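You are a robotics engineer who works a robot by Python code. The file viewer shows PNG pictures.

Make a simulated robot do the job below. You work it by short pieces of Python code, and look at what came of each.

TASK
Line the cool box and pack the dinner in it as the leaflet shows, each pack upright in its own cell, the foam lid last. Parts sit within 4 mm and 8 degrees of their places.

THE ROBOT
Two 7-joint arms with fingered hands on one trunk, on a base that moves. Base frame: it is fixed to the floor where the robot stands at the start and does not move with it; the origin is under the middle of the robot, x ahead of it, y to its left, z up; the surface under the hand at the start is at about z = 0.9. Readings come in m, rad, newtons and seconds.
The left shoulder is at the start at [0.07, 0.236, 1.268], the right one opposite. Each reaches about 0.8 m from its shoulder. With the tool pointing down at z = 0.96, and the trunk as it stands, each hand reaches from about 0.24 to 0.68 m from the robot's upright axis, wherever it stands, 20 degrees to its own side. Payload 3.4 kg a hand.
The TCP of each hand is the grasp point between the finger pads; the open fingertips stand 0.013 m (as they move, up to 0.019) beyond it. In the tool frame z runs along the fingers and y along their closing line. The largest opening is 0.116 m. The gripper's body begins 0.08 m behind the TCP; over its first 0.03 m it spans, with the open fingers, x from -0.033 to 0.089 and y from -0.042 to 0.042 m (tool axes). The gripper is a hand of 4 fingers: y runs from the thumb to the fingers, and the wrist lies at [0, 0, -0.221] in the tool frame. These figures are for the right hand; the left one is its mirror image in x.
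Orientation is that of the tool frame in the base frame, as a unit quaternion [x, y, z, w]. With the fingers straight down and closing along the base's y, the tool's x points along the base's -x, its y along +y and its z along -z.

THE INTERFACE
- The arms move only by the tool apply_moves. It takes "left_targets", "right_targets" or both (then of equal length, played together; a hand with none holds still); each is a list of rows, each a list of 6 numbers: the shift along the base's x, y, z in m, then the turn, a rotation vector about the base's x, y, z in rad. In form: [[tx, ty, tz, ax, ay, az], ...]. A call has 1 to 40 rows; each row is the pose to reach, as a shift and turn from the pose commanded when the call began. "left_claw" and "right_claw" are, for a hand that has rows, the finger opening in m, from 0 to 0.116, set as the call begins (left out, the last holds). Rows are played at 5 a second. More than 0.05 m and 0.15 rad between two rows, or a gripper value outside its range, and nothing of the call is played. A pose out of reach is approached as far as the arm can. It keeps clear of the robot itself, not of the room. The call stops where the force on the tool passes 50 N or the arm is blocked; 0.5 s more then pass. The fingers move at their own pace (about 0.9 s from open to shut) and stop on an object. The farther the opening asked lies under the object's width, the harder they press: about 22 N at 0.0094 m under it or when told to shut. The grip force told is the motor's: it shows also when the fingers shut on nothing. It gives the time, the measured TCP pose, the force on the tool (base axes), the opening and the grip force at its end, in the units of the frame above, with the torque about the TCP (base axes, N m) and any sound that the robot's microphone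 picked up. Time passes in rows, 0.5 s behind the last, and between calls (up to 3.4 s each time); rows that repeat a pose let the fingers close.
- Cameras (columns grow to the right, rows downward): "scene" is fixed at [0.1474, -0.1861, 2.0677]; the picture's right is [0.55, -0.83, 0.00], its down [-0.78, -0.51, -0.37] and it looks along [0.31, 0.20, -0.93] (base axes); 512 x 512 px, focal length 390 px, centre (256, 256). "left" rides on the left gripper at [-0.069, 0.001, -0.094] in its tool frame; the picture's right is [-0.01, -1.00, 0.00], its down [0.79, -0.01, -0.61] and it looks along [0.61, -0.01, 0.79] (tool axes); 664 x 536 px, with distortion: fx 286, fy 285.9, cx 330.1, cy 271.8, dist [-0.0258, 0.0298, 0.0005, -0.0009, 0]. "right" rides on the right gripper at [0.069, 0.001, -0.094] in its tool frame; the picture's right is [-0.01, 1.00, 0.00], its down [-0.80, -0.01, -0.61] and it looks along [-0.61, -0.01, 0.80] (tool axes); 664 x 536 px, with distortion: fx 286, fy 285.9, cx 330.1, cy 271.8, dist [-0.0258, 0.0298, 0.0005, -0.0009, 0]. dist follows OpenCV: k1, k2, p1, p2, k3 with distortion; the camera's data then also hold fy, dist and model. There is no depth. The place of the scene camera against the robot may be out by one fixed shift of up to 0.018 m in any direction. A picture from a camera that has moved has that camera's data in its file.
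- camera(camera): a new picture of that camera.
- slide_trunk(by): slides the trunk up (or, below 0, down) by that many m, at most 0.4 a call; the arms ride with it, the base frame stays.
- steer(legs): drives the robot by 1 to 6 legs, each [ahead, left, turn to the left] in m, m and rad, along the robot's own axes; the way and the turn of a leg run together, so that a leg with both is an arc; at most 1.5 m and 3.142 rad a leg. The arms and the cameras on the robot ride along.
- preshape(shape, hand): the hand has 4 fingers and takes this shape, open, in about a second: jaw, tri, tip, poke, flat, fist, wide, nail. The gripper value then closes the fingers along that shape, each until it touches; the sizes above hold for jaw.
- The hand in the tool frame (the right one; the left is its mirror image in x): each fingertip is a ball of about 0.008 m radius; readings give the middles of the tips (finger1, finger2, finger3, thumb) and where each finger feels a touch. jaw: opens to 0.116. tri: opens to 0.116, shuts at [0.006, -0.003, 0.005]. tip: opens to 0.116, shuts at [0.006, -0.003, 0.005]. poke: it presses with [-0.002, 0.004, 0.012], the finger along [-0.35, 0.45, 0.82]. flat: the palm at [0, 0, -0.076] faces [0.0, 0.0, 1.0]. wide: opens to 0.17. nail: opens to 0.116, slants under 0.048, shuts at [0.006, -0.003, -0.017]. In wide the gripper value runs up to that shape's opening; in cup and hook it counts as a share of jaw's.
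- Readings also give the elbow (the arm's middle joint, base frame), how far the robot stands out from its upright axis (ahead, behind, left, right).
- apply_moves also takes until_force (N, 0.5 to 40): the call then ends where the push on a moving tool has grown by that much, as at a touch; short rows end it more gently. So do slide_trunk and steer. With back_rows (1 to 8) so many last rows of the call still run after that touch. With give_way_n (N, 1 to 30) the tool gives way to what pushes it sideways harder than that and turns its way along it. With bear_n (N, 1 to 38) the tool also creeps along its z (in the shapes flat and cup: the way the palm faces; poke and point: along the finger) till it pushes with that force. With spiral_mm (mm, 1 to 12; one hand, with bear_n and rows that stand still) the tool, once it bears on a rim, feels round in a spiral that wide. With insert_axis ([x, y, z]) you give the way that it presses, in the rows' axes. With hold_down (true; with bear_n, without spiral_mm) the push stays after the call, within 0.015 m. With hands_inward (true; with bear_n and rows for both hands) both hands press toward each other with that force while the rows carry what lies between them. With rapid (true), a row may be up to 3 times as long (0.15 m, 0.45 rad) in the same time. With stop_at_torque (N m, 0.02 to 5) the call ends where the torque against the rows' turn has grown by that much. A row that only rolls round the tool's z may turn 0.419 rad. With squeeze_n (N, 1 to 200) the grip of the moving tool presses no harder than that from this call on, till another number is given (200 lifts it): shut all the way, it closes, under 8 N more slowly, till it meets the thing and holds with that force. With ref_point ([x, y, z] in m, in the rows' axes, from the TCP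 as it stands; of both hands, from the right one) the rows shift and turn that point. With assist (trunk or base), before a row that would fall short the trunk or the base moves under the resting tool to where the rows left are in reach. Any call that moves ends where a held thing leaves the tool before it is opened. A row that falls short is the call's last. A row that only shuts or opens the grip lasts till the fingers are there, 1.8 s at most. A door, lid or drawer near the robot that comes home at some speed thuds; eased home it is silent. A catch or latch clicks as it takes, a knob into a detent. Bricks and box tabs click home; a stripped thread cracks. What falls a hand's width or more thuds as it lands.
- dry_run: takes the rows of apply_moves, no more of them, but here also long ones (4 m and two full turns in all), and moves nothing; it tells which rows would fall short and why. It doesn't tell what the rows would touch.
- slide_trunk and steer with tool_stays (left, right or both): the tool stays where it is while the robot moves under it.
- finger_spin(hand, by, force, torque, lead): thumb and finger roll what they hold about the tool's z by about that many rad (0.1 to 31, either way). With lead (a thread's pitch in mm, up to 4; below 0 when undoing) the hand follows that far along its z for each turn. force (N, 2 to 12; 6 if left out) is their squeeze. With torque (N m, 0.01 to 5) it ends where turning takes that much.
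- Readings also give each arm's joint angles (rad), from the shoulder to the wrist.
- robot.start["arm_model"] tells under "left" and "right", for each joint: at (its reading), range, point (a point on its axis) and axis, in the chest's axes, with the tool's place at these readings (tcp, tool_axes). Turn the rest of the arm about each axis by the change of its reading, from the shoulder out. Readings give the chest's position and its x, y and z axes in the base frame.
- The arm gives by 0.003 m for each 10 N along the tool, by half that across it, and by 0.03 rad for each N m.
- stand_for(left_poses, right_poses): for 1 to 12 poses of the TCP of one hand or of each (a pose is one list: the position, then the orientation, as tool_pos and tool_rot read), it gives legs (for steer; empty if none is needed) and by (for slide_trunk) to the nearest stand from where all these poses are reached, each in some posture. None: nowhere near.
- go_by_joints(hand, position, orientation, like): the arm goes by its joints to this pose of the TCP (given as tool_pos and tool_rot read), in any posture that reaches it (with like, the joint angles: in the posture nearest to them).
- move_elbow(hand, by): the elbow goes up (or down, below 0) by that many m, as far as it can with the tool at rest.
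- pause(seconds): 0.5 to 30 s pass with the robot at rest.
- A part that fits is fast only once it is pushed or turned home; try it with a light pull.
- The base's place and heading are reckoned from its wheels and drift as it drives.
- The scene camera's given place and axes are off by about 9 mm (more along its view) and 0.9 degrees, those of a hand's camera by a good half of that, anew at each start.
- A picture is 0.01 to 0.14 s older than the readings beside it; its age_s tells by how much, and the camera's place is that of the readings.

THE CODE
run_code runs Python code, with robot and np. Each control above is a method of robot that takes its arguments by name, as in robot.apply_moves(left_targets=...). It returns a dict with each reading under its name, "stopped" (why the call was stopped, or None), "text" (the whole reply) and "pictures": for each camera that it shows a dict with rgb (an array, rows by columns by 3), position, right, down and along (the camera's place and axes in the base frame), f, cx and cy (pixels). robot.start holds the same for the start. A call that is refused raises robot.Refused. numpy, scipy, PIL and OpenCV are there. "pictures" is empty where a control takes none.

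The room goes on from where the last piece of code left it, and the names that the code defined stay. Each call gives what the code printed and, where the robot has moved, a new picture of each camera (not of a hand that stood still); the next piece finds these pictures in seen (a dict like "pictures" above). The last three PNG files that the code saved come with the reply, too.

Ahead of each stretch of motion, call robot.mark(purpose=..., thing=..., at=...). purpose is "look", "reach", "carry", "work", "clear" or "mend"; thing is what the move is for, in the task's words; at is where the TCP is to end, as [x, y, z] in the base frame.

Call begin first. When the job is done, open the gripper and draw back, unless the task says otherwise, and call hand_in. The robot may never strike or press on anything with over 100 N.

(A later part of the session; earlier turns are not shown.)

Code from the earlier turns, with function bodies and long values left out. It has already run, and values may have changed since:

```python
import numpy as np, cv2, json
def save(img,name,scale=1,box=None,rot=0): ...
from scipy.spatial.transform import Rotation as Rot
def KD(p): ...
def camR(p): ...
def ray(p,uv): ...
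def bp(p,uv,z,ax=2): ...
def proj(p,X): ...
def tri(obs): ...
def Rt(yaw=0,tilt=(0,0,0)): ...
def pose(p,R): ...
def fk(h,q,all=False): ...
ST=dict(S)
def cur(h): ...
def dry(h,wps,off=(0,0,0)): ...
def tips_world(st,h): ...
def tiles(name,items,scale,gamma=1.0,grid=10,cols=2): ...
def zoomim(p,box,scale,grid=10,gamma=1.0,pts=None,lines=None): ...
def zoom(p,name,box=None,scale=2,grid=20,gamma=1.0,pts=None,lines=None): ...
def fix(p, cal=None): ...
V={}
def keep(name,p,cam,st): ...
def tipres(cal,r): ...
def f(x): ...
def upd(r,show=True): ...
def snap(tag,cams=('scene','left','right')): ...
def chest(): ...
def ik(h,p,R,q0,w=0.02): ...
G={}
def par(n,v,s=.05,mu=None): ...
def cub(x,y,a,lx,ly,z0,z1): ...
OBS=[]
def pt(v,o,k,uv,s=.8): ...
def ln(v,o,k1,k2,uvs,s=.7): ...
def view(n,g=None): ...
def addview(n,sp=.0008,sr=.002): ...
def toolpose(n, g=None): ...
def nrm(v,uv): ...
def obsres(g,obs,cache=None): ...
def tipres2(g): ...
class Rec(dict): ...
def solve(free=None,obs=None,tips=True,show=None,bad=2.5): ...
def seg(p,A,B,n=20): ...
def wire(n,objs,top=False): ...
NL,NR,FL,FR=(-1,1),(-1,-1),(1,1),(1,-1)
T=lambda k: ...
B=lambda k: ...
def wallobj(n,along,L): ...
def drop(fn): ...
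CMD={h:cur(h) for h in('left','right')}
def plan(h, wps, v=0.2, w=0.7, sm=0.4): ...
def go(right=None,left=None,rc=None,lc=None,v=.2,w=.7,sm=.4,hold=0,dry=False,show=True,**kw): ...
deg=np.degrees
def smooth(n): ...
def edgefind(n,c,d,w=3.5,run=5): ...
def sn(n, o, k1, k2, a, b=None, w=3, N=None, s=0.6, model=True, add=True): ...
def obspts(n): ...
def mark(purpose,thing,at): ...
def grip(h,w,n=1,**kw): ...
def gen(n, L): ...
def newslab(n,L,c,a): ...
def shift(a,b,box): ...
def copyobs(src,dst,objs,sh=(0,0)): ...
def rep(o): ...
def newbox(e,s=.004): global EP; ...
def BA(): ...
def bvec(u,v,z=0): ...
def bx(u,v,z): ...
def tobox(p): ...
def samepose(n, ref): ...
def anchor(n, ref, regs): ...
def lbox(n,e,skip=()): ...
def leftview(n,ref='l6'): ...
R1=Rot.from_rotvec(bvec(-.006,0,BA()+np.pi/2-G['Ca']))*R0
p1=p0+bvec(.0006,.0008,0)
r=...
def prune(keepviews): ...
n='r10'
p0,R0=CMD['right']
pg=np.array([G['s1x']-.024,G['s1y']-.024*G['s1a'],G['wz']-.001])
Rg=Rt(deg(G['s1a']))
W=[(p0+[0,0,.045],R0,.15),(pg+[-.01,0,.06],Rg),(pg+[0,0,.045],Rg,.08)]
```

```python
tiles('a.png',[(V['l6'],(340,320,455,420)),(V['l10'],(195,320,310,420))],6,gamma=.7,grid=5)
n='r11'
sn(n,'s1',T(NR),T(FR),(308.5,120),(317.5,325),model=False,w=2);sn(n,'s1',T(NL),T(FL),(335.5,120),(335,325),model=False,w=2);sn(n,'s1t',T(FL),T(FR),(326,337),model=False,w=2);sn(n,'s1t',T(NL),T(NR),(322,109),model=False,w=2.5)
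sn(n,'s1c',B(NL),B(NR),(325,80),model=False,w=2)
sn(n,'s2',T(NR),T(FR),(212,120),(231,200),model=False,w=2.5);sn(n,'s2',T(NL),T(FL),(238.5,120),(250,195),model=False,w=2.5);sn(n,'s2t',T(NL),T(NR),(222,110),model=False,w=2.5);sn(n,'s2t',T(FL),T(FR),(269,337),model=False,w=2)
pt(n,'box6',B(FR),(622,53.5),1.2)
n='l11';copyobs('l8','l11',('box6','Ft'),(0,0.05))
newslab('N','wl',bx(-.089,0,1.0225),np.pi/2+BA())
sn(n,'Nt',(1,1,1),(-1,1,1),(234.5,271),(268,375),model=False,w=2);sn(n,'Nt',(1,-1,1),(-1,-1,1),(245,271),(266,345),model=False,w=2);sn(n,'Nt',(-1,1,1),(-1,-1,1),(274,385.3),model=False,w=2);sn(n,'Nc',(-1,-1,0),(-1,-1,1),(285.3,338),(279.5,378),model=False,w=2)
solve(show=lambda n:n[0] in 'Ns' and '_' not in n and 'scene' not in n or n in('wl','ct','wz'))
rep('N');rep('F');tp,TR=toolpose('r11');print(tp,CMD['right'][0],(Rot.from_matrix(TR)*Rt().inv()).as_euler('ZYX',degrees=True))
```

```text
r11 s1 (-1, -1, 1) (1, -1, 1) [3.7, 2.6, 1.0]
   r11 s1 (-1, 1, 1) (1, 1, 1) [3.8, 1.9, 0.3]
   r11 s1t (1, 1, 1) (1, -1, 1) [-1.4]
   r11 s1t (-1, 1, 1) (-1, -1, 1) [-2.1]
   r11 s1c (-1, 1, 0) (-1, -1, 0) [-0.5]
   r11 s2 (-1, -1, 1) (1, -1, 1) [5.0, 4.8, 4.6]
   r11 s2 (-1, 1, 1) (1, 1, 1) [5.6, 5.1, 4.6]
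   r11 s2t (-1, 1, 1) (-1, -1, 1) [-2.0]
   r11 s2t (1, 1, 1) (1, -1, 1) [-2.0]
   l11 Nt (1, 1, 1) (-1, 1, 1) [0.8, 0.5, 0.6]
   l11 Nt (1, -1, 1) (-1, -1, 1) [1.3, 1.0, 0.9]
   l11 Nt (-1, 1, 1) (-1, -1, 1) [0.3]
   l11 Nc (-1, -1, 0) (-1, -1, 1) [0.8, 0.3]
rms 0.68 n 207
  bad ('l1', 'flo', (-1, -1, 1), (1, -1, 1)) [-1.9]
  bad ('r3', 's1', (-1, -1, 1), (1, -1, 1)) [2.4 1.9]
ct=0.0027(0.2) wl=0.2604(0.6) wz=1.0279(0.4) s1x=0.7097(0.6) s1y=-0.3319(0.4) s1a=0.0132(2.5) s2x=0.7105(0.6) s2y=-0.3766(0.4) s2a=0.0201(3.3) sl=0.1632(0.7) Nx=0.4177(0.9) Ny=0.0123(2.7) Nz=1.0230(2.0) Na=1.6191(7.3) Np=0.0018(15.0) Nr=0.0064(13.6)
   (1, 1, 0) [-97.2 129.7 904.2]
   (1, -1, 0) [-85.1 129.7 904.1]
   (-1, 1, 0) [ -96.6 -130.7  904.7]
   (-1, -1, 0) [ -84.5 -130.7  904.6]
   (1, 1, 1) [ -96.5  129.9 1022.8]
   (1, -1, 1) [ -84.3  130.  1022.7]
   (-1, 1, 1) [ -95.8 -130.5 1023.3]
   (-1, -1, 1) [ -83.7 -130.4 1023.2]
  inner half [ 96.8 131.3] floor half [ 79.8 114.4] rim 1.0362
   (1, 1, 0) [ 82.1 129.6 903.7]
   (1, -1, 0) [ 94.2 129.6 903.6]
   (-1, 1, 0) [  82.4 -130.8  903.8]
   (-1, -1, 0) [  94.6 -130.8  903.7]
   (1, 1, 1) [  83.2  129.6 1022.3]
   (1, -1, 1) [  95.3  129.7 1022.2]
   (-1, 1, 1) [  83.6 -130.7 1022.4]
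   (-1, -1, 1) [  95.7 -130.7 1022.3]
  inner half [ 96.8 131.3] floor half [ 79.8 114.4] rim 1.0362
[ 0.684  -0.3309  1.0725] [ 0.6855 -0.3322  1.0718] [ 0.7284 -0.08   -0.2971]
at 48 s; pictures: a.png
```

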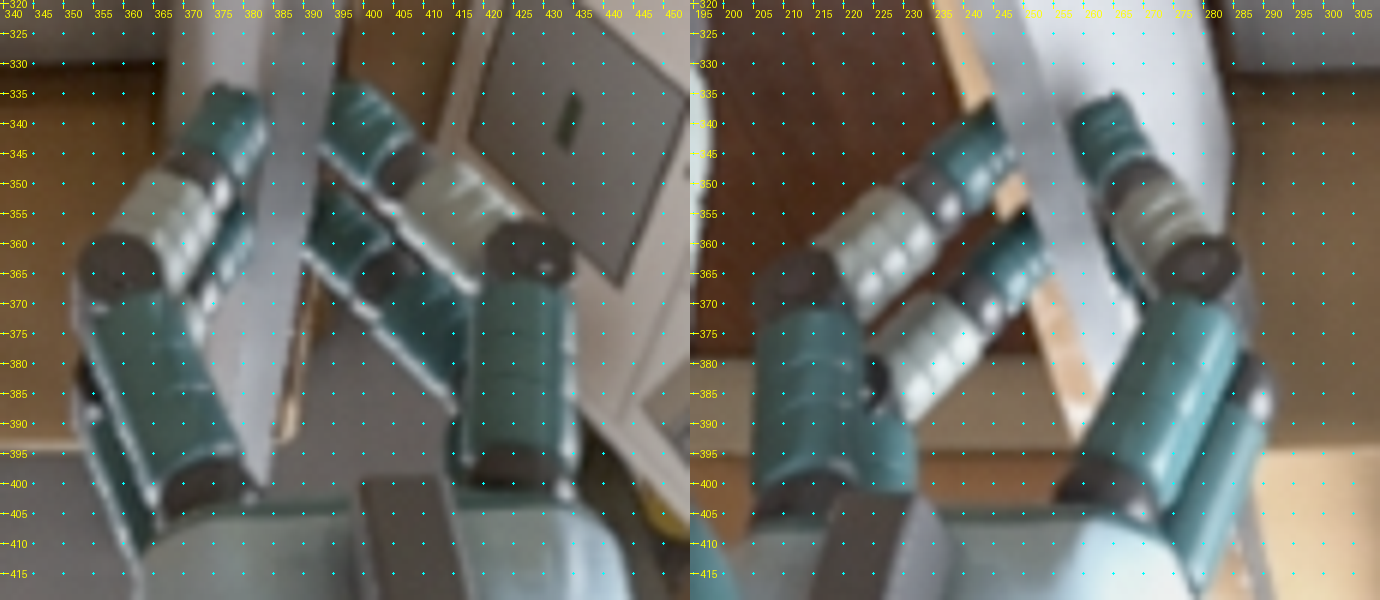

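```python
def onplane(p,uv,P0,nn):
    d=ray(p,uv);o=p['position'];return o+d*np.dot(P0-o,nn)/np.dot(d,nn)
for ln_,rn,L in(('l6','r6',[(377.5,339),(371,349),(359.5,365),(373,402),(398,339),(407,348),(427,363),(424,399)]),('l10','r10',[(263.5,341),(269,350.5),(278.5,365),(263,404),(243,342),(233.5,351.5),(212.5,368),(213,404)])):
    tp,TR=toolpose(rn);p=view(ln_)
    print(np.round([TR.T@(onplane(p,uv,tp-TR[:,0]*.019,TR[:,0])-tp) for uv in L],4)[:,1:].tolist())
tp,TR=toolpose('r6');p=view('l6')
print(np.round([TR.T@(onplane(p,uv,tp-TR[:,0]*.019,TR[:,0])-tp) for uv in [(417,380),(434,380),(414,363),(422,354),(393,342),(401,334)]],4)[:,1:].tolist())
# joints from the hand's own camera at three openings
for n,L in(('r4',[(268,231),(188,272),(384,233),(465,272)]),('r3',[(215,240),(135,285),(433,238),(512,285)]),('r0',[(146,245),(130,305),(502,245),(520,300)])):
    p=view(n);tp,TR=toolpose(n)
    print(n,np.round([TR.T@(onplane(p,uv,tp+TR[:,0]*.019,TR[:,0])-tp) for uv in L],4)[:,1:].tolist())
```

```text
[[0.0123, 0.0047], [0.0223, -0.0106], [0.0384, -0.0331], [0.0275, -0.0787], [-0.0138, 0.0038], [-0.0223, -0.0106], [-0.0413, -0.0328], [-0.0267, -0.0766]]
[[-0.0112, 0.0056], [-0.0211, -0.0097], [-0.0362, -0.0313], [-0.0264, -0.0789], [0.0158, 0.0051], [0.0244, -0.0095], [0.0438, -0.0327], [0.0284, -0.0775]]
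[[-0.0245, -0.0544], [-0.0433, -0.0549], [-0.0261, -0.0323], [-0.0386, -0.02], [-0.0066, -0.0007], [-0.0191, 0.0118]]
r4 [[-0.021, -0.008], [-0.0409, -0.0331], [0.0219, -0.0098], [0.0427, -0.0337]]
r3 [[-0.0387, -0.0143], [-0.0537, -0.0391], [0.0389, -0.0135], [0.0538, -0.0398]]
r0 [[-0.0592, -0.0201], [-0.0485, -0.049], [0.0601, -0.0208], [0.0516, -0.0478]]
at 48 s; pictures: none, as the robot has not moved
```

```python
LF={'TL':tri([(view('s2'),(275.3,115.3)),(view('r5'),(31,452))]),'BR':tri([(view('s3'),(358,258.3)),(view('r1'),(326.5,203)),(view('r11'),(469,164))]),'BL':tri([(view('s2'),(248.7,198)),(view('r1'),(628,196)),(view('l2'),(459,162))])}
print(LF)
pg=np.array([G['s1x']-.025,G['s1y']-.025*G['s1a']-.0012,G['wz']-.0025]);Rg=Rt(deg(G['s1a'])+.1)
Rb=Rt(deg(BA())+.3);ph=bx(-.0265,.1195,1.167)
W=[(pg+[0,0,.03],Rg,.1),(pg+[-.07,0,.148],Rg,.18),(ph+[0,0,.008],Rb,.22),(ph,Rb,.05)]
go(right=[(pg,Rg,.08)]+W,dry=True)
mark('reach','short foam wall',pg)
go(right=[(pg,Rg,.07)],rc=.022)
r=grip('right',0.,squeeze_n=8)
if .004<r['right_opening']<.012:
    mark('carry','short foam wall',bx(-.0265,.1235,1.051))
    go(right=W)
    snap('12');leftview('l12')
    newslab('H','sl',CMD['right'][0]+bvec(.026,0,.002),BA())
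    zoom(V['l12'],'a.png',(170,195,490,536),3.4,10,.7,lines=wire('l12',['Hc']))
    zoom(V['r12'],'b.png',None,2,20,.7,lines=wire('r12',['box6','Ht']))
```

```text
{'TL': (array([0.8328, 0.22  , 1.1657]), [array([-0.3,  0.2]), array([-2.2,  0.4])]), 'BR': (array([ 0.691 , -0.2008,  0.9061]), [array([-0.3,  0.5]), array([-0.1,  0.8]), array([0.3, 0.7])]), 'BL': (array([0.6822, 0.2184, 0.9062]), [array([-0.2, -0.1]), array([-0.7,  0.4]), array([-0.5,  0.4])])}
23 every row is in reach
t=49.6 stopped=None
 l pos [0.5201 0.2699 1.1989] ypr [89.8  0.1  0.1] F [0.4, 0.1, -0.3] M [-0.01, 0.01, 0.0] open 0.1159 grip 0.1
 r pos [ 0.6835 -0.3336  1.0272] ypr [0.8 0.  0. ] F [0.1, 0.2, 0.1] M [0.03, 0.01, 0.0] open 0.0225 grip 0.1
  r meas-cmd mm [-1.2 -0.1  1.8] deg [ 0.   -0.   -0.05]
t=50.9 stopped=None
 l pos [0.5202 0.2698 1.1989] ypr [89.8  0.1  0.1] F [-0.3, -0.2, -0.2] M [-0.01, 0.03, 0.0] open 0.1159 grip 0.0
 r pos [ 0.6836 -0.3336  1.027 ] ypr [0.8 0.  0. ] F [0.3, 0.3, 0.0] M [0.02, -0.01, -0.03] open 0.0092 grip 8.3
  > left_mean force: [0.11, 0.16, -0.04]
  > right_mean force: [-0.18, 0.25, 0.32]
  > right_touch: [[0.0184, 0.0065, 0.004], [-0.018, 0.0054, 0.0042], [-0.0177, -0.0063, 0.0038], [0.0191, -0.0056, 0.0043]]
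t=56.1 stopped=None
 l pos [0.5203 0.2728 1.2005] ypr [89.8  0.1  0.1] F [0.1, -0.3, 0.7] M [0.01, 0.0, 0.02] open 0.1159 grip 0.0
 r pos [0.4741 0.1341 1.1681] ypr [2.6 0.2 0.1] F [-0.2, 0.2, -0.3] M [-0.01, 0.03, 0.0] open 0.0092 grip 8.6
  > right_touch: [[0.0174, 0.0062, 0.0041], [-0.0182, 0.0064, 0.0043], [-0.0181, -0.0051, 0.0035], [0.0193, -0.0051, 0.0033]]
  r meas-cmd mm [-1.6 -0.7  1.1] deg [ 0.11  0.23 -0.3 ]
  anchor (180, 90, 260, 150) [ 0.06 -0.1 ] 0.98
  anchor (340, 85, 400, 145) [ 0.05 -0.09] 0.99
  anchor (270, 0, 360, 75) [ 0.04 -0.11] 1.0
  anchor (440, 215, 478, 285) [ 0.08 -0.01] 1.0
  anchor (305, 440, 370, 500) [ 0.25 -0.  ] 0.84
  ecc fail (228, 470, 305, 530)
at 56 s; pictures: scene, right, a.png, b.png
```

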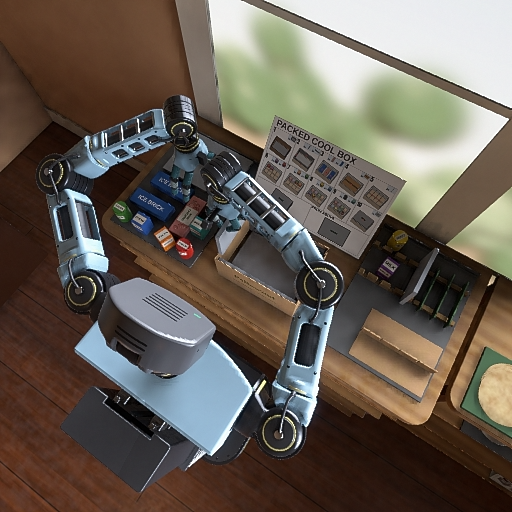

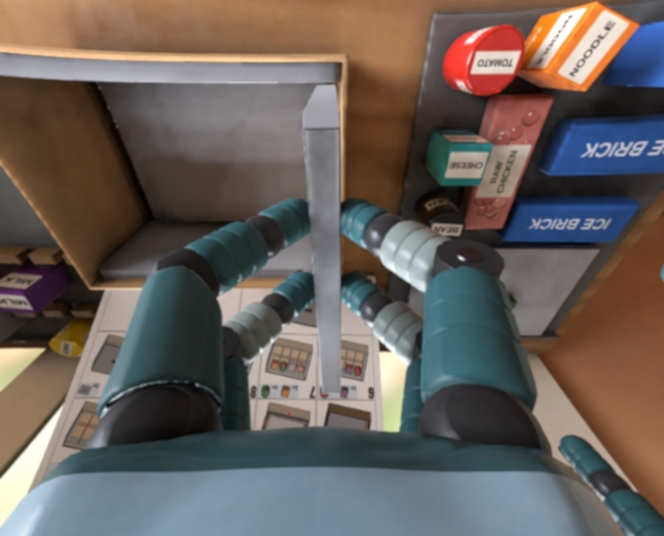

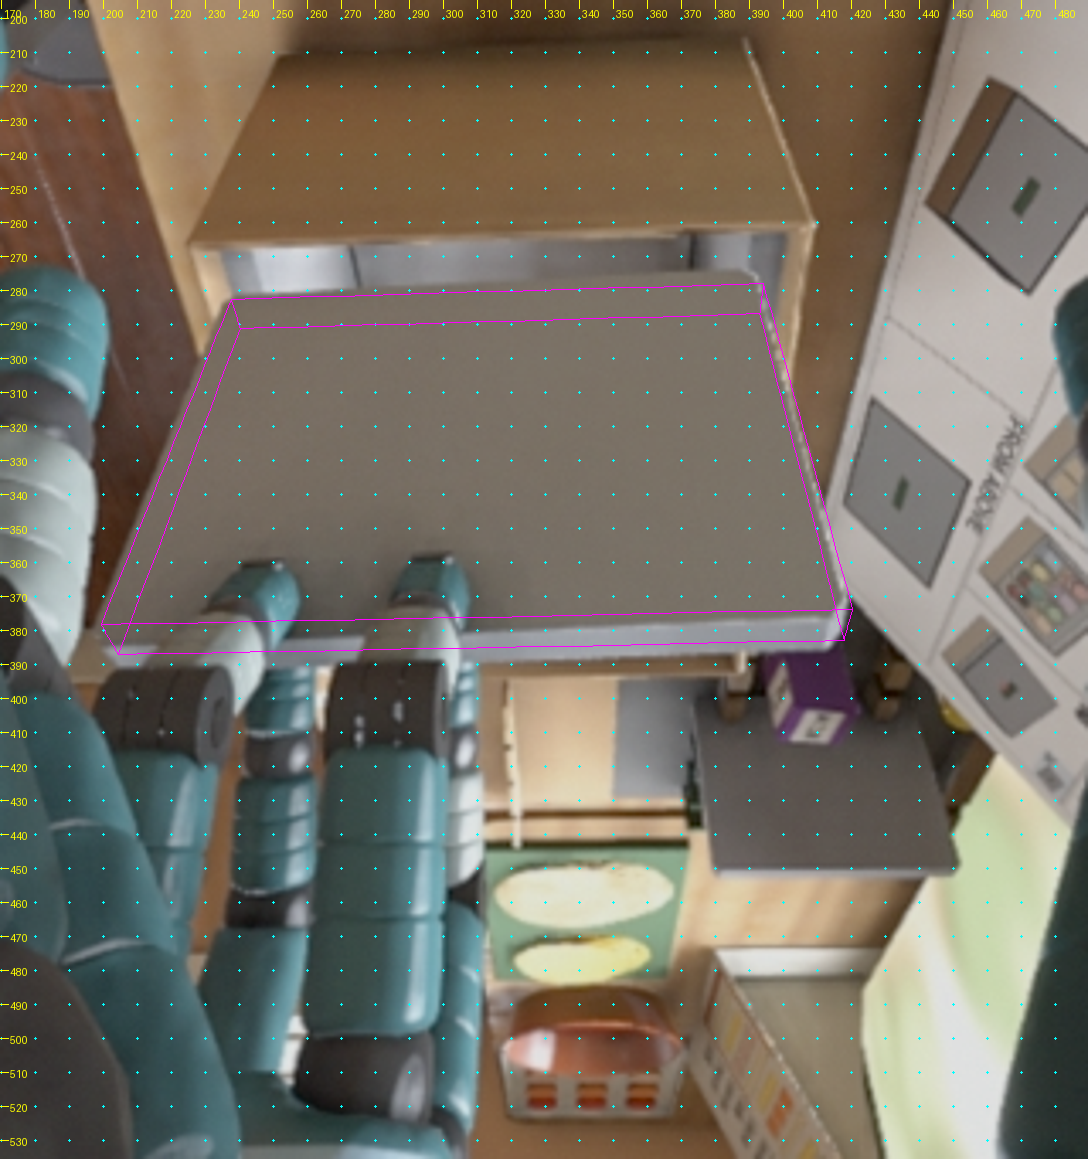

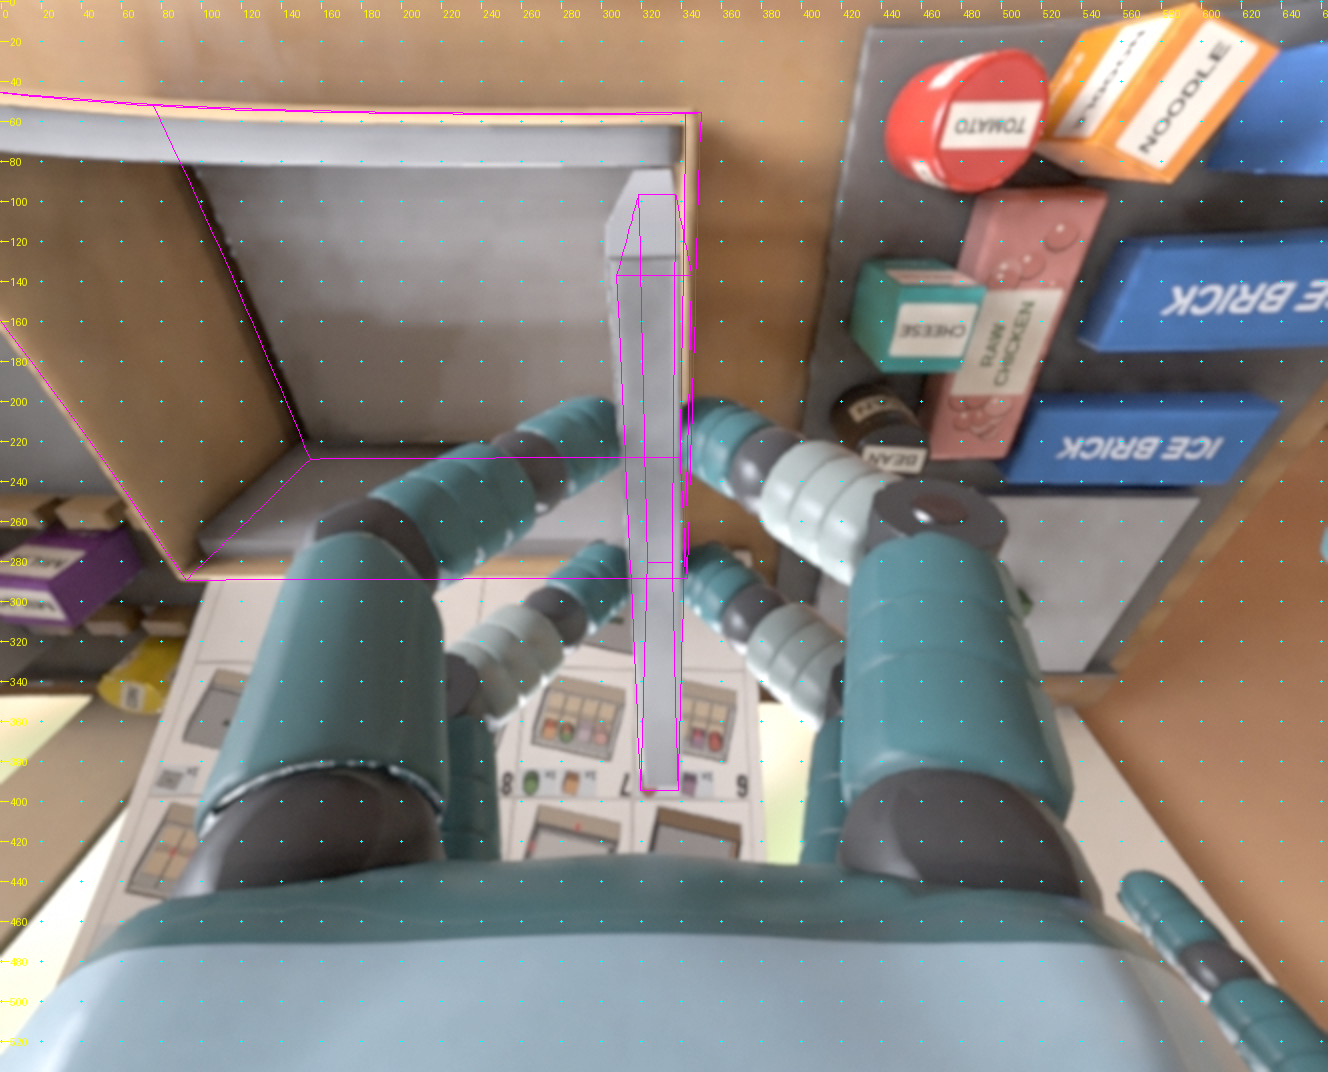

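```python
def local(views,objs,bad=2.5):
    obs=[o for o in OBS if o[0] in views]
    solve(free=lambda n:any(n.startswith(v+'_') for v in views) or n in objs or n[:-1] in objs,obs=obs,tips=False,bad=bad)
n='l12'
copyobs('l6',n,('box6',),(.06,-.05));drop(lambda o:o[0]==n and o[1]=='box6' and o[2] in(T(NR),T(FR)))
sn(n,'Hc',(-1,1,0),(-1,1,1),(231,291),(202,365),model=False,w=3);sn(n,'Hc',(1,1,0),(1,1,1),(396,287),(418,362),model=False,w=3);sn(n,'Ht',(-1,1,0),(1,1,0),(250,279),(380,274.5),model=False,w=3)
sn(n,'Ht',(-1,1,1),(1,1,1),(315,380),(405,377),model=False,w=2.5);sn(n,'Ht',(-1,-1,1),(1,-1,1),(320,389),(375,387),model=False,w=2.5)
n='r12'
sn(n,'Ht',(-1,-1,1),(1,-1,1),(303.5,135),(307,190),model=False,w=2.5);sn(n,'Ht',(-1,1,1),(1,1,1),(339,135),(339,190),model=False,w=2);sn(n,'Ht',(-1,-1,1),(1,-1,1),(316,345),(319,385),model=False,w=2);sn(n,'Ht',(-1,1,1),(1,1,1),(339,345),(338.5,385),model=False,w=2)
sn(n,'Ht',(1,1,1),(1,-1,1),(330,394),model=False,w=2);sn(n,'Ht',(-1,1,1),(-1,-1,1),(320,128),model=False,w=2);sn(n,'Hc',(-1,1,0),(-1,-1,0),(325,84.5),model=False,w=2);sn(n,'Hc',(-1,-1,0),(-1,-1,1),(309,97),model=False,w=2)
sn(n,'box6',T(NL),T(NR),(20,47),(335,55),w=2.5);sn(n,'box6',T(FL),T(FR),(100,290),(135,290),w=2.5);sn(n,'box6',T(FL),T(FR),(225,289),(265,289),w=2.5);sn(n,'box6',T(NR),T(FR),(10,175),(85,280),w=2.5);sn(n,'box6',T(NL),T(FL),(348,70),(346.5,190),w=2.5)
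sn(n,'Nt',(1,-1,1),(-1,-1,1),(20,76),(295,82.5),model=False,w=2);sn(n,'Nt',(1,1,1),(-1,1,1),(20,53.5),(325,62),model=False,w=2);sn(n,'Ft',(1,-1,1),(-1,-1,1),(110,279),(135,279),model=False,w=2.5);sn(n,'Ft',(1,-1,1),(-1,-1,1),(250,278.5),(280,278.5),model=False,w=2.5)
solve(show=lambda n:n[0] in 'HNF' and '_' not in n or n in('sl','wl','ct','wz','bl','bw') or n.startswith('right'))
rep('H');rep('N');rep('F');tp,TR=toolpose('r12');print(tp,CMD['right'][0],(Rot.from_matrix(TR)*Rt().inv()).as_euler('ZYX',degrees=True))
tiles('a.png',[(V['r12'],(285,45,365,145),obspts('r12'),wire('r12',['Hc'])),(V['l12'],(370,255,430,395),obspts('l12'),wire('l12',['Hc']))],7,gamma=.9,grid=5)
```

```text
l12 Hc (-1, 1, 0) (-1, 1, 1) [1.8, 2.0, 1.8]
   l12 Hc (1, 1, 0) (1, 1, 1) [0.6, 0.4, 2.1]
   l12 Ht (-1, 1, 0) (1, 1, 0) [1.0, -0.5, -2.1]
   l12 Ht (-1, 1, 1) (1, 1, 1) [-0.6, -1.9, -3.0]
   l12 Ht (-1, -1, 1) (1, -1, 1) [-0.8, -1.8]
   r12 Ht (-1, -1, 1) (1, -1, 1) [3.1, 3.5]
   r12 Ht (-1, 1, 1) (1, 1, 1) [5.3, 5.6]
   r12 Ht (-1, -1, 1) (1, -1, 1) [1.5, 1.7]
   r12 Ht (-1, 1, 1) (1, 1, 1) [-0.4, -0.4]
   r12 Ht (1, 1, 1) (1, -1, 1) [2.6]
   r12 Ht (-1, 1, 1) (-1, -1, 1) [9.8]
   r12 Hc (-1, 1, 0) (-1, -1, 0) [5.6]
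   r12 Hc (-1, -1, 0) (-1, -1, 1) [6.1]
   r12 box6 (-1, 1, 1) (-1, -1, 1) [0.1, 0.2, 2.3]
   r12 box6 (1, 1, 1) (1, -1, 1) [-0.3, 2.1]
   r12 box6 (1, 1, 1) (1, -1, 1) [-1.7, 1.0]
   r12 box6 (-1, -1, 1) (1, -1, 1) [-0.5, -0.6, -0.7]
   r12 box6 (-1, 1, 1) (1, 1, 1) [2.0]
   r12 Nt (1, -1, 1) (-1, -1, 1) [1.0, 4.3, 0.0]
   r12 Nt (1, 1, 1) (-1, 1, 1) [1.5, 0.3]
   r12 Ft (1, -1, 1) (-1, -1, 1) []
   r12 Ft (1, -1, 1) (-1, -1, 1) [-0.1, -0.4]
rms 0.77 n 225
  bad ('l1', 'flo', (-1, -1, 1), (1, -1, 1)) [-1.8]
  bad ('r3', 's1', (-1, -1, 1), (1, -1, 1)) [2.3 1.9]
  bad ('r9', 'flo6', (1, 1, 1), (1, -1, 1)) [ 1.1  0.9 -2.3]
  bad ('r12', 'box6', (1, 1, 1), (1, -1, 1)) [-2.2  0.5]
  bad ('r12', 'Nt', (1, -1, 1), (-1, -1, 1)) [-0.5  3.2 -0.5]
right0=0.0010(0.2) right1=0.0033(0.3) right2=-0.0075(0.3) right3=0.0027(1.2) right4=0.0038(1.1) right5=-0.0037(0.9) bw=0.1991(0.3) bl=0.2675(0.4) ct=0.0027(0.2) wl=0.2605(0.6) wz=1.0277(0.4) sl=0.1640(0.4) Fx=0.5967(0.6) Fy=0.0203(2.4) Fz=1.0232(1.1) Fa=1.6194(4.7) Fp=-0.0070(9.9) Fr=0.0091(18.2) Nx=0.4175(0.3) Ny=0.0112(2.2) Nz=1.0227(0.9) Na=1.6158(2.2) Np=-0.0024(7.8) Nr=0.0021(12.1) Hx=0.4998(0.3) Hy=0.1360(0.4) Hz=1.1684(0.5) Ha=0.0564(2.5) Hp=0.0023(2.9) Hr=0.0002(4.7)
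   (1, 1, 0) [  79.4  126.5 1049.6]
   (1, -1, 0) [  79.5  114.3 1049.6]
   (-1, 1, 0) [ -84.6  124.9 1049.9]
   (-1, -1, 0) [ -84.5  112.8 1049.9]
   (1, 1, 1) [  79.7  126.4 1168.2]
   (1, -1, 1) [  79.8  114.3 1168.2]
   (-1, 1, 1) [ -84.3  124.9 1168.6]
   (-1, -1, 1) [ -84.2  112.7 1168.6]
  inner half [ 96.9 131.1] floor half [ 79.9 114.5] rim 1.036
   (1, 1, 0) [-96.4 129.3 904.4]
   (1, -1, 0) [-84.3 129.3 904.3]
   (-1, 1, 0) [ -96.9 -131.2  903.7]
   (-1, -1, 0) [ -84.8 -131.3  903.7]
   (1, 1, 1) [ -96.2  129.  1023. ]
   (1, -1, 1) [ -84.  129. 1023.]
   (-1, 1, 1) [ -96.7 -131.5 1022.4]
   (-1, -1, 1) [ -84.5 -131.6 1022.3]
  inner half [ 96.9 131.1] floor half [ 79.9 114.5] rim 1.036
   (1, 1, 0) [ 81.8 130.5 905.5]
   (1, -1, 0) [ 93.9 130.6 905.4]
   (-1, 1, 0) [  82.2 -130.   903.7]
   (-1, -1, 0) [  94.4 -130.   903.6]
   (1, 1, 1) [  82.8  129.7 1024.2]
   (1, -1, 1) [  95.   129.7 1024. ]
   (-1, 1, 1) [  83.3 -130.8 1022.3]
   (-1, -1, 1) [  95.4 -130.8 1022.2]
  inner half [ 96.9 131.1] floor half [ 79.9 114.5] rim 1.036
[0.4747 0.1345 1.1672] [0.4757 0.1348 1.167 ] [ 2.5142  0.1141 -0.1853]
at 56 s; pictures: a.png
```

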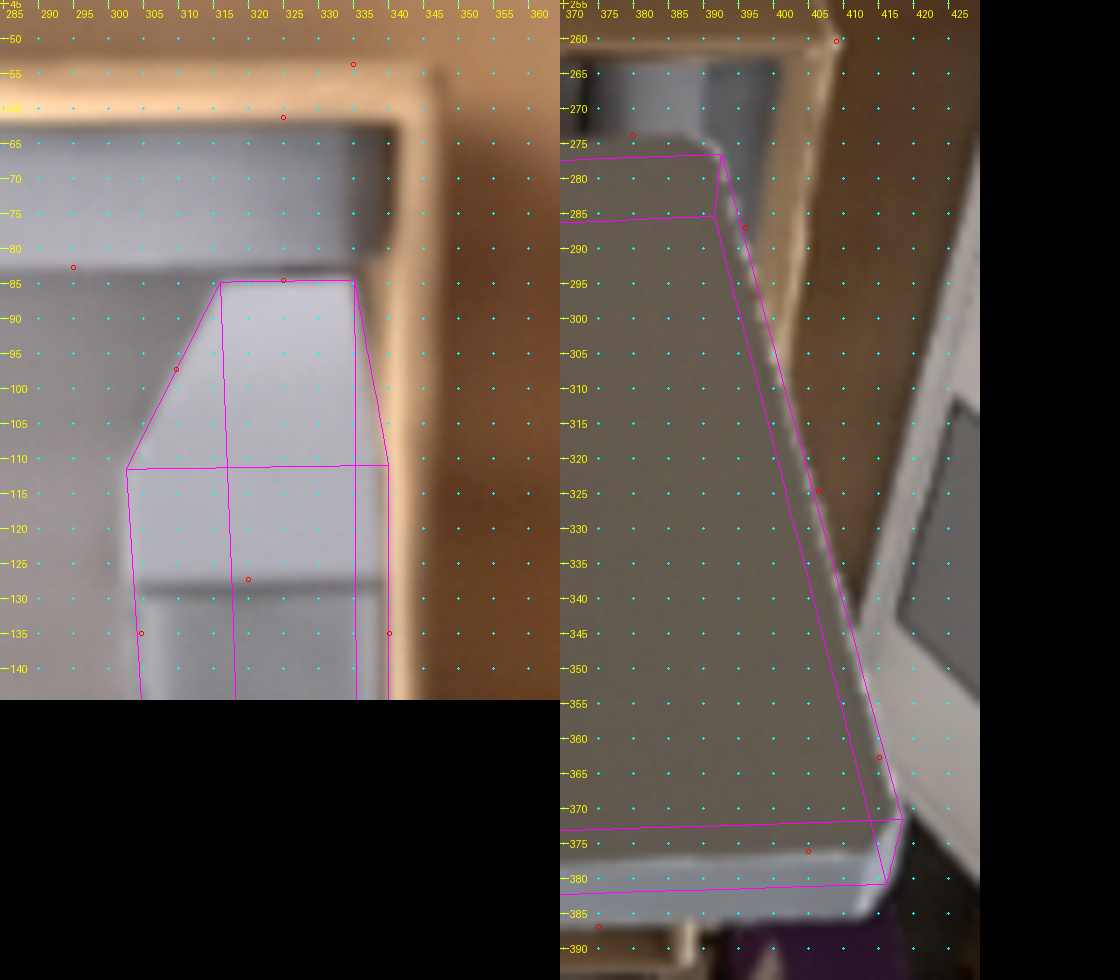

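```python
p0,R0=CMD['right']
R1=Rot.from_rotvec(bvec(0,0,BA()-G['Ha']))*R0
p1=p0+bvec(.0015,.0003,0)
r=go(right=[(p1+[0,0,-.018],R1,.06)],sm=.2) if False else None
r=go(right=[(p1+[0,0,-.008],R1,.025),(p1+[0,0,-.04],R1,.025)],sm=.2,until_force=3)
if not r['stopped']:
    p2=p1+bvec(0,.0032);p2[2]=1.050
    pm=p1.copy();pm[2]=1.08
    r=go(right=[(pm,R1,.07),(p2,Rot.from_rotvec(bvec(.008,0,0))*R1,.05)])
snap('13');leftview('l13')
print(shift('l12','l13',(215,200,330,262)),shift('l12','l13',(340,200,420,262)))
newslab('I','sl',CMD['right'][0]+bvec(.0245,0,.002),BA())
zoom(V['r13'],'a.png',(200,0,460,430),3,10,.7,lines=wire('r13',['inn6','flo6','Ic']))
zoom(V['l13'],'b.png',(190,195,450,450),4,10,.7)
```

```text
t=58.5 stopped=None
 l pos [0.5202 0.2728 1.2005] ypr [89.8  0.1  0.1] F [0.1, 0.3, -0.2] M [0.01, -0.02, 0.0] open 0.1159 grip 0.0
 r pos [0.4747 0.1348 1.1281] ypr [2.6 0.2 0. ] F [0.5, -0.3, -1.0] M [-0.02, -0.04, -0.02] open 0.0098 grip 8.1
  > right_touch: [[0.0181, 0.006, 0.004], [-0.0187, 0.0068, 0.0039], [-0.018, -0.0051, 0.0038], [0.0195, -0.0069, 0.0047]]
  r meas-cmd mm [-2.5 -0.4  1.1] deg [-0.    0.23  0.25]
t=60.8 stopped=None
 l pos [0.5202 0.2728 1.2005] ypr [89.8  0.1  0.1] F [0.5, 0.4, 0.6] M [0.01, -0.01, 0.0] open 0.1159 grip 0.1
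 r pos [0.4776 0.1357 1.051 ] ypr [ 2.2 -0.   0.6] F [0.8, 0.0, 0.5] M [-0.01, 0.0, -0.01] open 0.0098 grip 8.4
  > right_touch: [[0.0192, 0.0055, 0.0035], [-0.0194, 0.0062, 0.0042], [-0.0194, -0.0059, 0.004], [0.0187, -0.0066, 0.0043]]
  r meas-cmd mm [ 0.6 -2.7  1. ] deg [ 0.11 -0.01 -0.21]
  anchor (180, 90, 260, 150) [ 0.08 -0.11] 0.99
  anchor (340, 85, 400, 145) [ 0.06 -0.13] 0.99
  anchor (270, 0, 360, 75) [ 0.09 -0.12] 1.0
  anchor (440, 215, 478, 285) [ 0.12 -0.09] 1.0
  anchor (305, 440, 370, 500) [-0.37  0.1 ] 0.78
  ecc fail (228, 470, 305, 530)
(array([0.0567, 0.06  ], dtype=float32), 0.952555169319775) (array([0.0526, 0.0074], dtype=float32), 0.971869918689347)
at 61 s; pictures: scene, right, a.png, b.png
```

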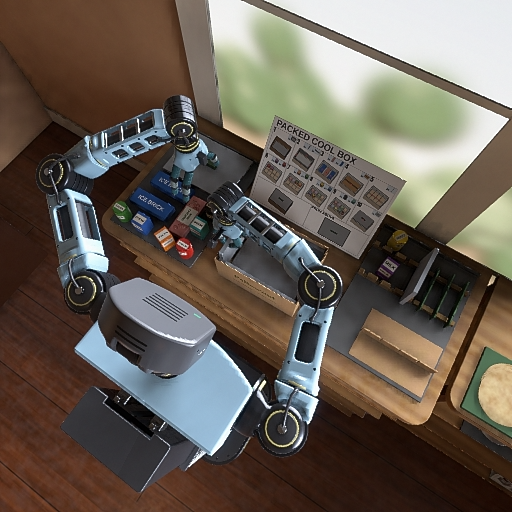

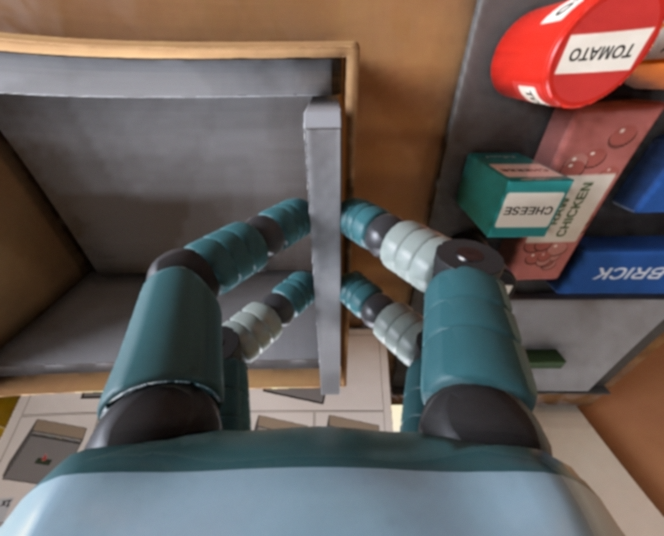

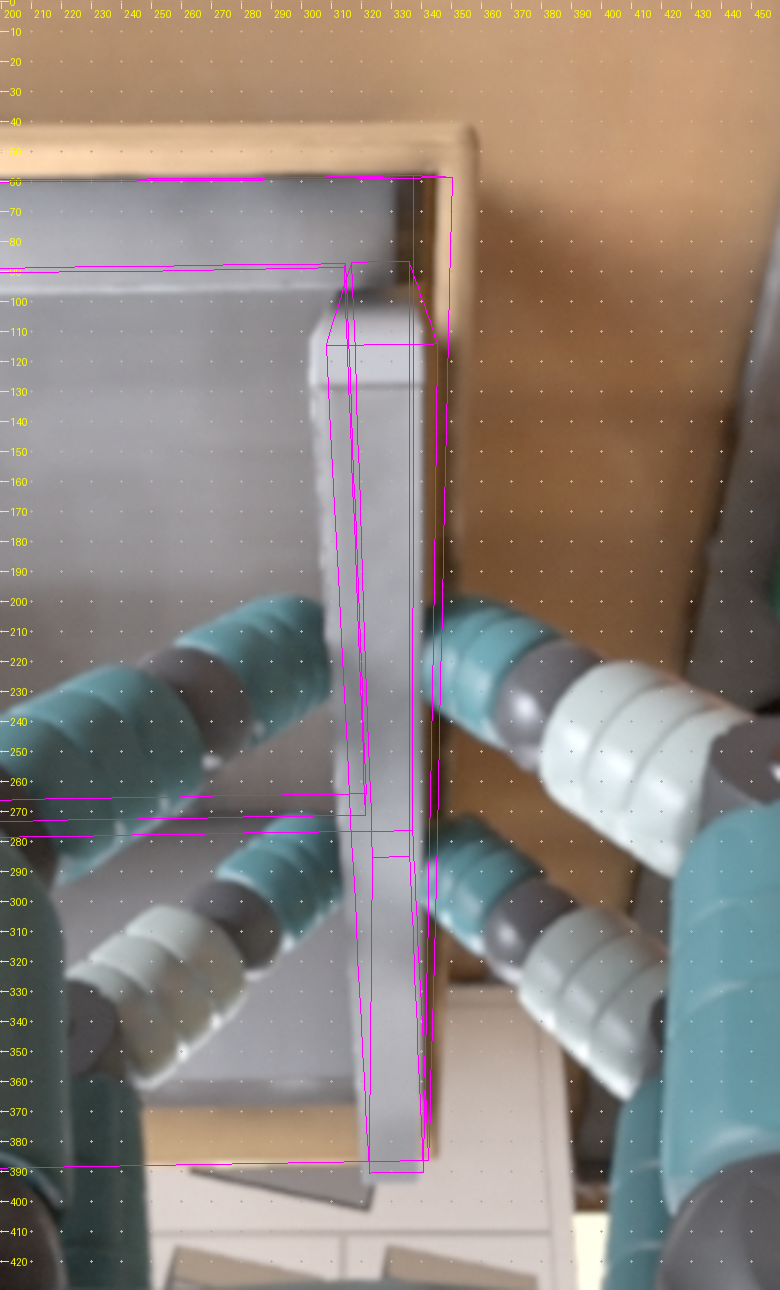

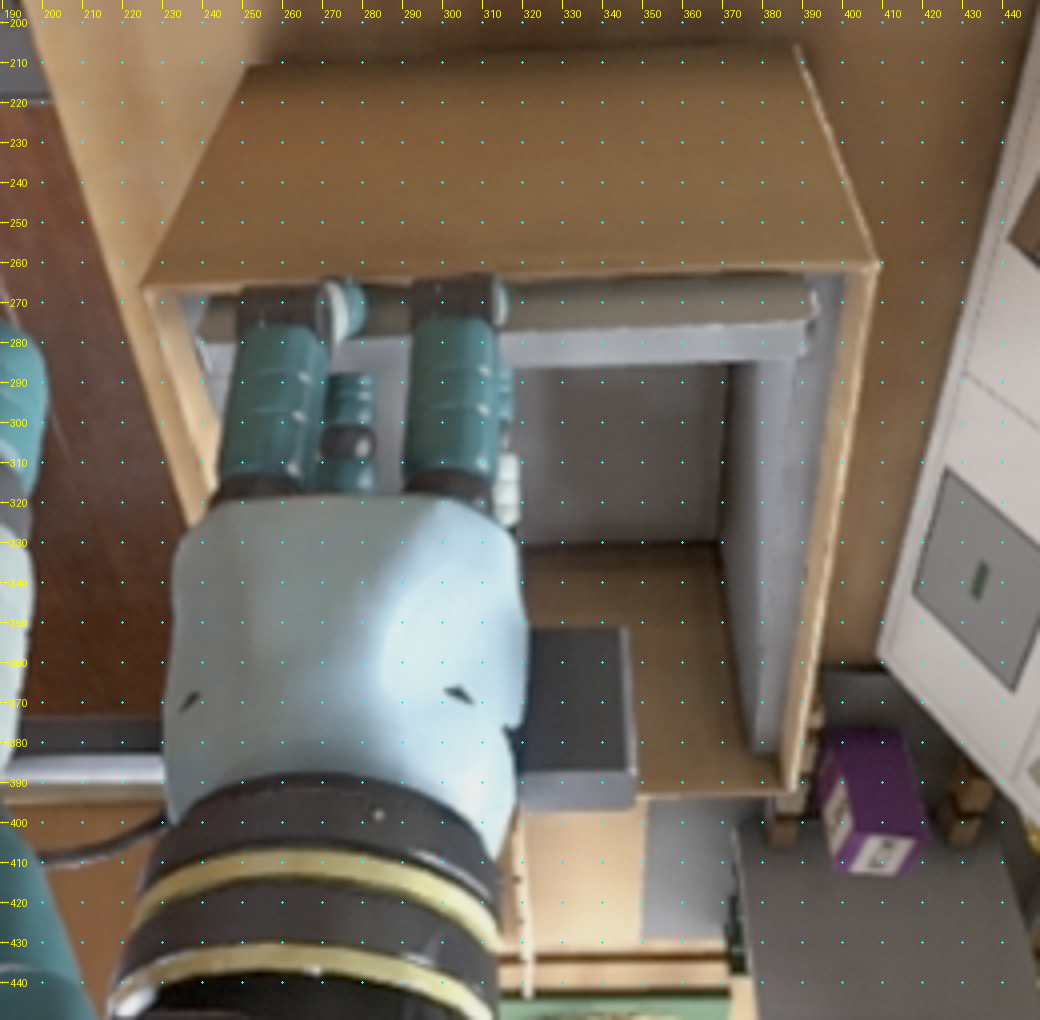

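```python
p0,R0=CMD['right']
pg=np.array([G['s2x']-.031,G['s2y']-.031*G['s2a']-.0008,G['wz']-.003]);Rg=Rt(deg(G['s2a']))
W0=[(p0+[0,0,.045],R0,.15),(pg+[-.06,.08,.07],Rg,.22),(pg+[-.004,0,.045],Rg,.18),(pg,Rg,.07)]
Rb=Rt(deg(BA())-.2);ph=bx(-.0315,-.1195,1.160)
W=[(pg+[0,0,.03],Rg,.1),(pg+[-.08,.02,.142],Rg,.18),(ph+[0,0,.008],Rb,.22),(ph,Rb,.05)]
go(right=W0+W,dry=True)
mark('clear','short foam wall',p0+[0,0,.05])
grip('right',.028)
mark('reach','second short foam wall',pg)
go(right=W0)
r=grip('right',0.,squeeze_n=8)
if .004<r['right_opening']<.012:
    mark('carry','second short foam wall',bx(-.0315,-.1235,1.051))
    go(right=W)
    snap('14');leftview('l14')
    newslab('J','sl',CMD['right'][0]+bvec(.031,0,.002),BA())
    zoom(V['l14'],'a.png',(190,195,470,536),3.4,10,.7,lines=wire('l14',['Jc']))
    zoom(V['r14'],'b.png',None,2,20,.7,lines=wire('r14',['box6','Jt']))
```

```text
33 every row is in reach
t=61.9 stopped=None
 l pos [0.5202 0.2729 1.2005] ypr [89.8  0.1  0.1] F [0.6, -0.3, 0.1] M [0.01, 0.01, -0.01] open 0.1159 grip 0.0
 r pos [0.4778 0.1357 1.0509] ypr [ 2.2 -0.   0.6] F [-0.4, -0.7, -0.4] M [0.0, -0.04, 0.03] open 0.0292 grip 0.0
  > left_mean force: [-0.05, -0.01, -0.02]
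  > right_mean force: [0.11, -0.26, -0.32]
t=67.2 stopped=None
 l pos [0.5208 0.2694 1.1999] ypr [89.8  0.   0.2] F [1.3, -0.1, -0.3] M [0.01, 0.0, -0.01] open 0.1159 grip 0.0
 r pos [ 0.6785 -0.3787  1.0251] ypr [ 1.1  0.1 -0.2] F [-0.4, 0.8, -0.3] M [0.01, 0.01, 0.02] open 0.0293 grip 0.1
  r meas-cmd mm [-1.5 -0.5  0.4] deg [-0.23  0.11 -0.08]
t=68.6 stopped=None
 l pos [0.521  0.2694 1.1998] ypr [89.8  0.   0.2] F [0.0, -0.3, 0.7] M [0.02, 0.01, 0.01] open 0.1159 grip 0.0
 r pos [ 0.6786 -0.3784  1.025 ] ypr [ 1.3  0.1 -0.1] F [-0.2, 0.3, 0.5] M [0.01, 0.01, -0.01] open 0.0082 grip 7.8
  > left_mean force: [-0.11, -0.04, -0.28]
  > right_mean force: [-0.06, 0.22, 0.21]
  > right_touch: [[0.0188, 0.0067, 0.0044], [-0.0189, 0.0061, 0.0039], [-0.0189, -0.0064, 0.0045], [0.0189, -0.0054, 0.0041]]
t=72.7 stopped=None
 l pos [0.52   0.2708 1.1997] ypr [89.8  0.1  0.1] F [0.3, -0.3, -0.2] M [0.04, 0.02, 0.01] open 0.1159 grip 0.1
 r pos [ 0.4818 -0.1035  1.1629] ypr [ 2.4 -0.1 -0.1] F [-0.2, 0.7, -0.9] M [-0.01, 0.03, 0.02] open 0.0081 grip 7.7
  > right_touch: [[0.0191, 0.0066, 0.0041], [-0.0189, 0.0058, 0.0045], [-0.0189, -0.0059, 0.0038], [0.0179, -0.0062, 0.0047]]
  r meas-cmd mm [-0.   0.7  2.9] deg [-0.11 -0.12 -0.08]
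  anchor (180, 90, 260, 150) [ 0.02 -0.49] 0.98
  anchor (340, 85, 400, 145) [ 0.07 -0.47] 0.98
  anchor (270, 0, 360, 75) [ 0.09 -0.54] 0.98
  anchor (440, 215, 478, 285) [ 0.12 -0.24] 1.0
  ecc fail (305, 440, 370, 500)
  anchor (228, 470, 305, 530) [-0.53  0.15] 0.53
at 73 s; pictures: scene, right, a.png, b.png
```

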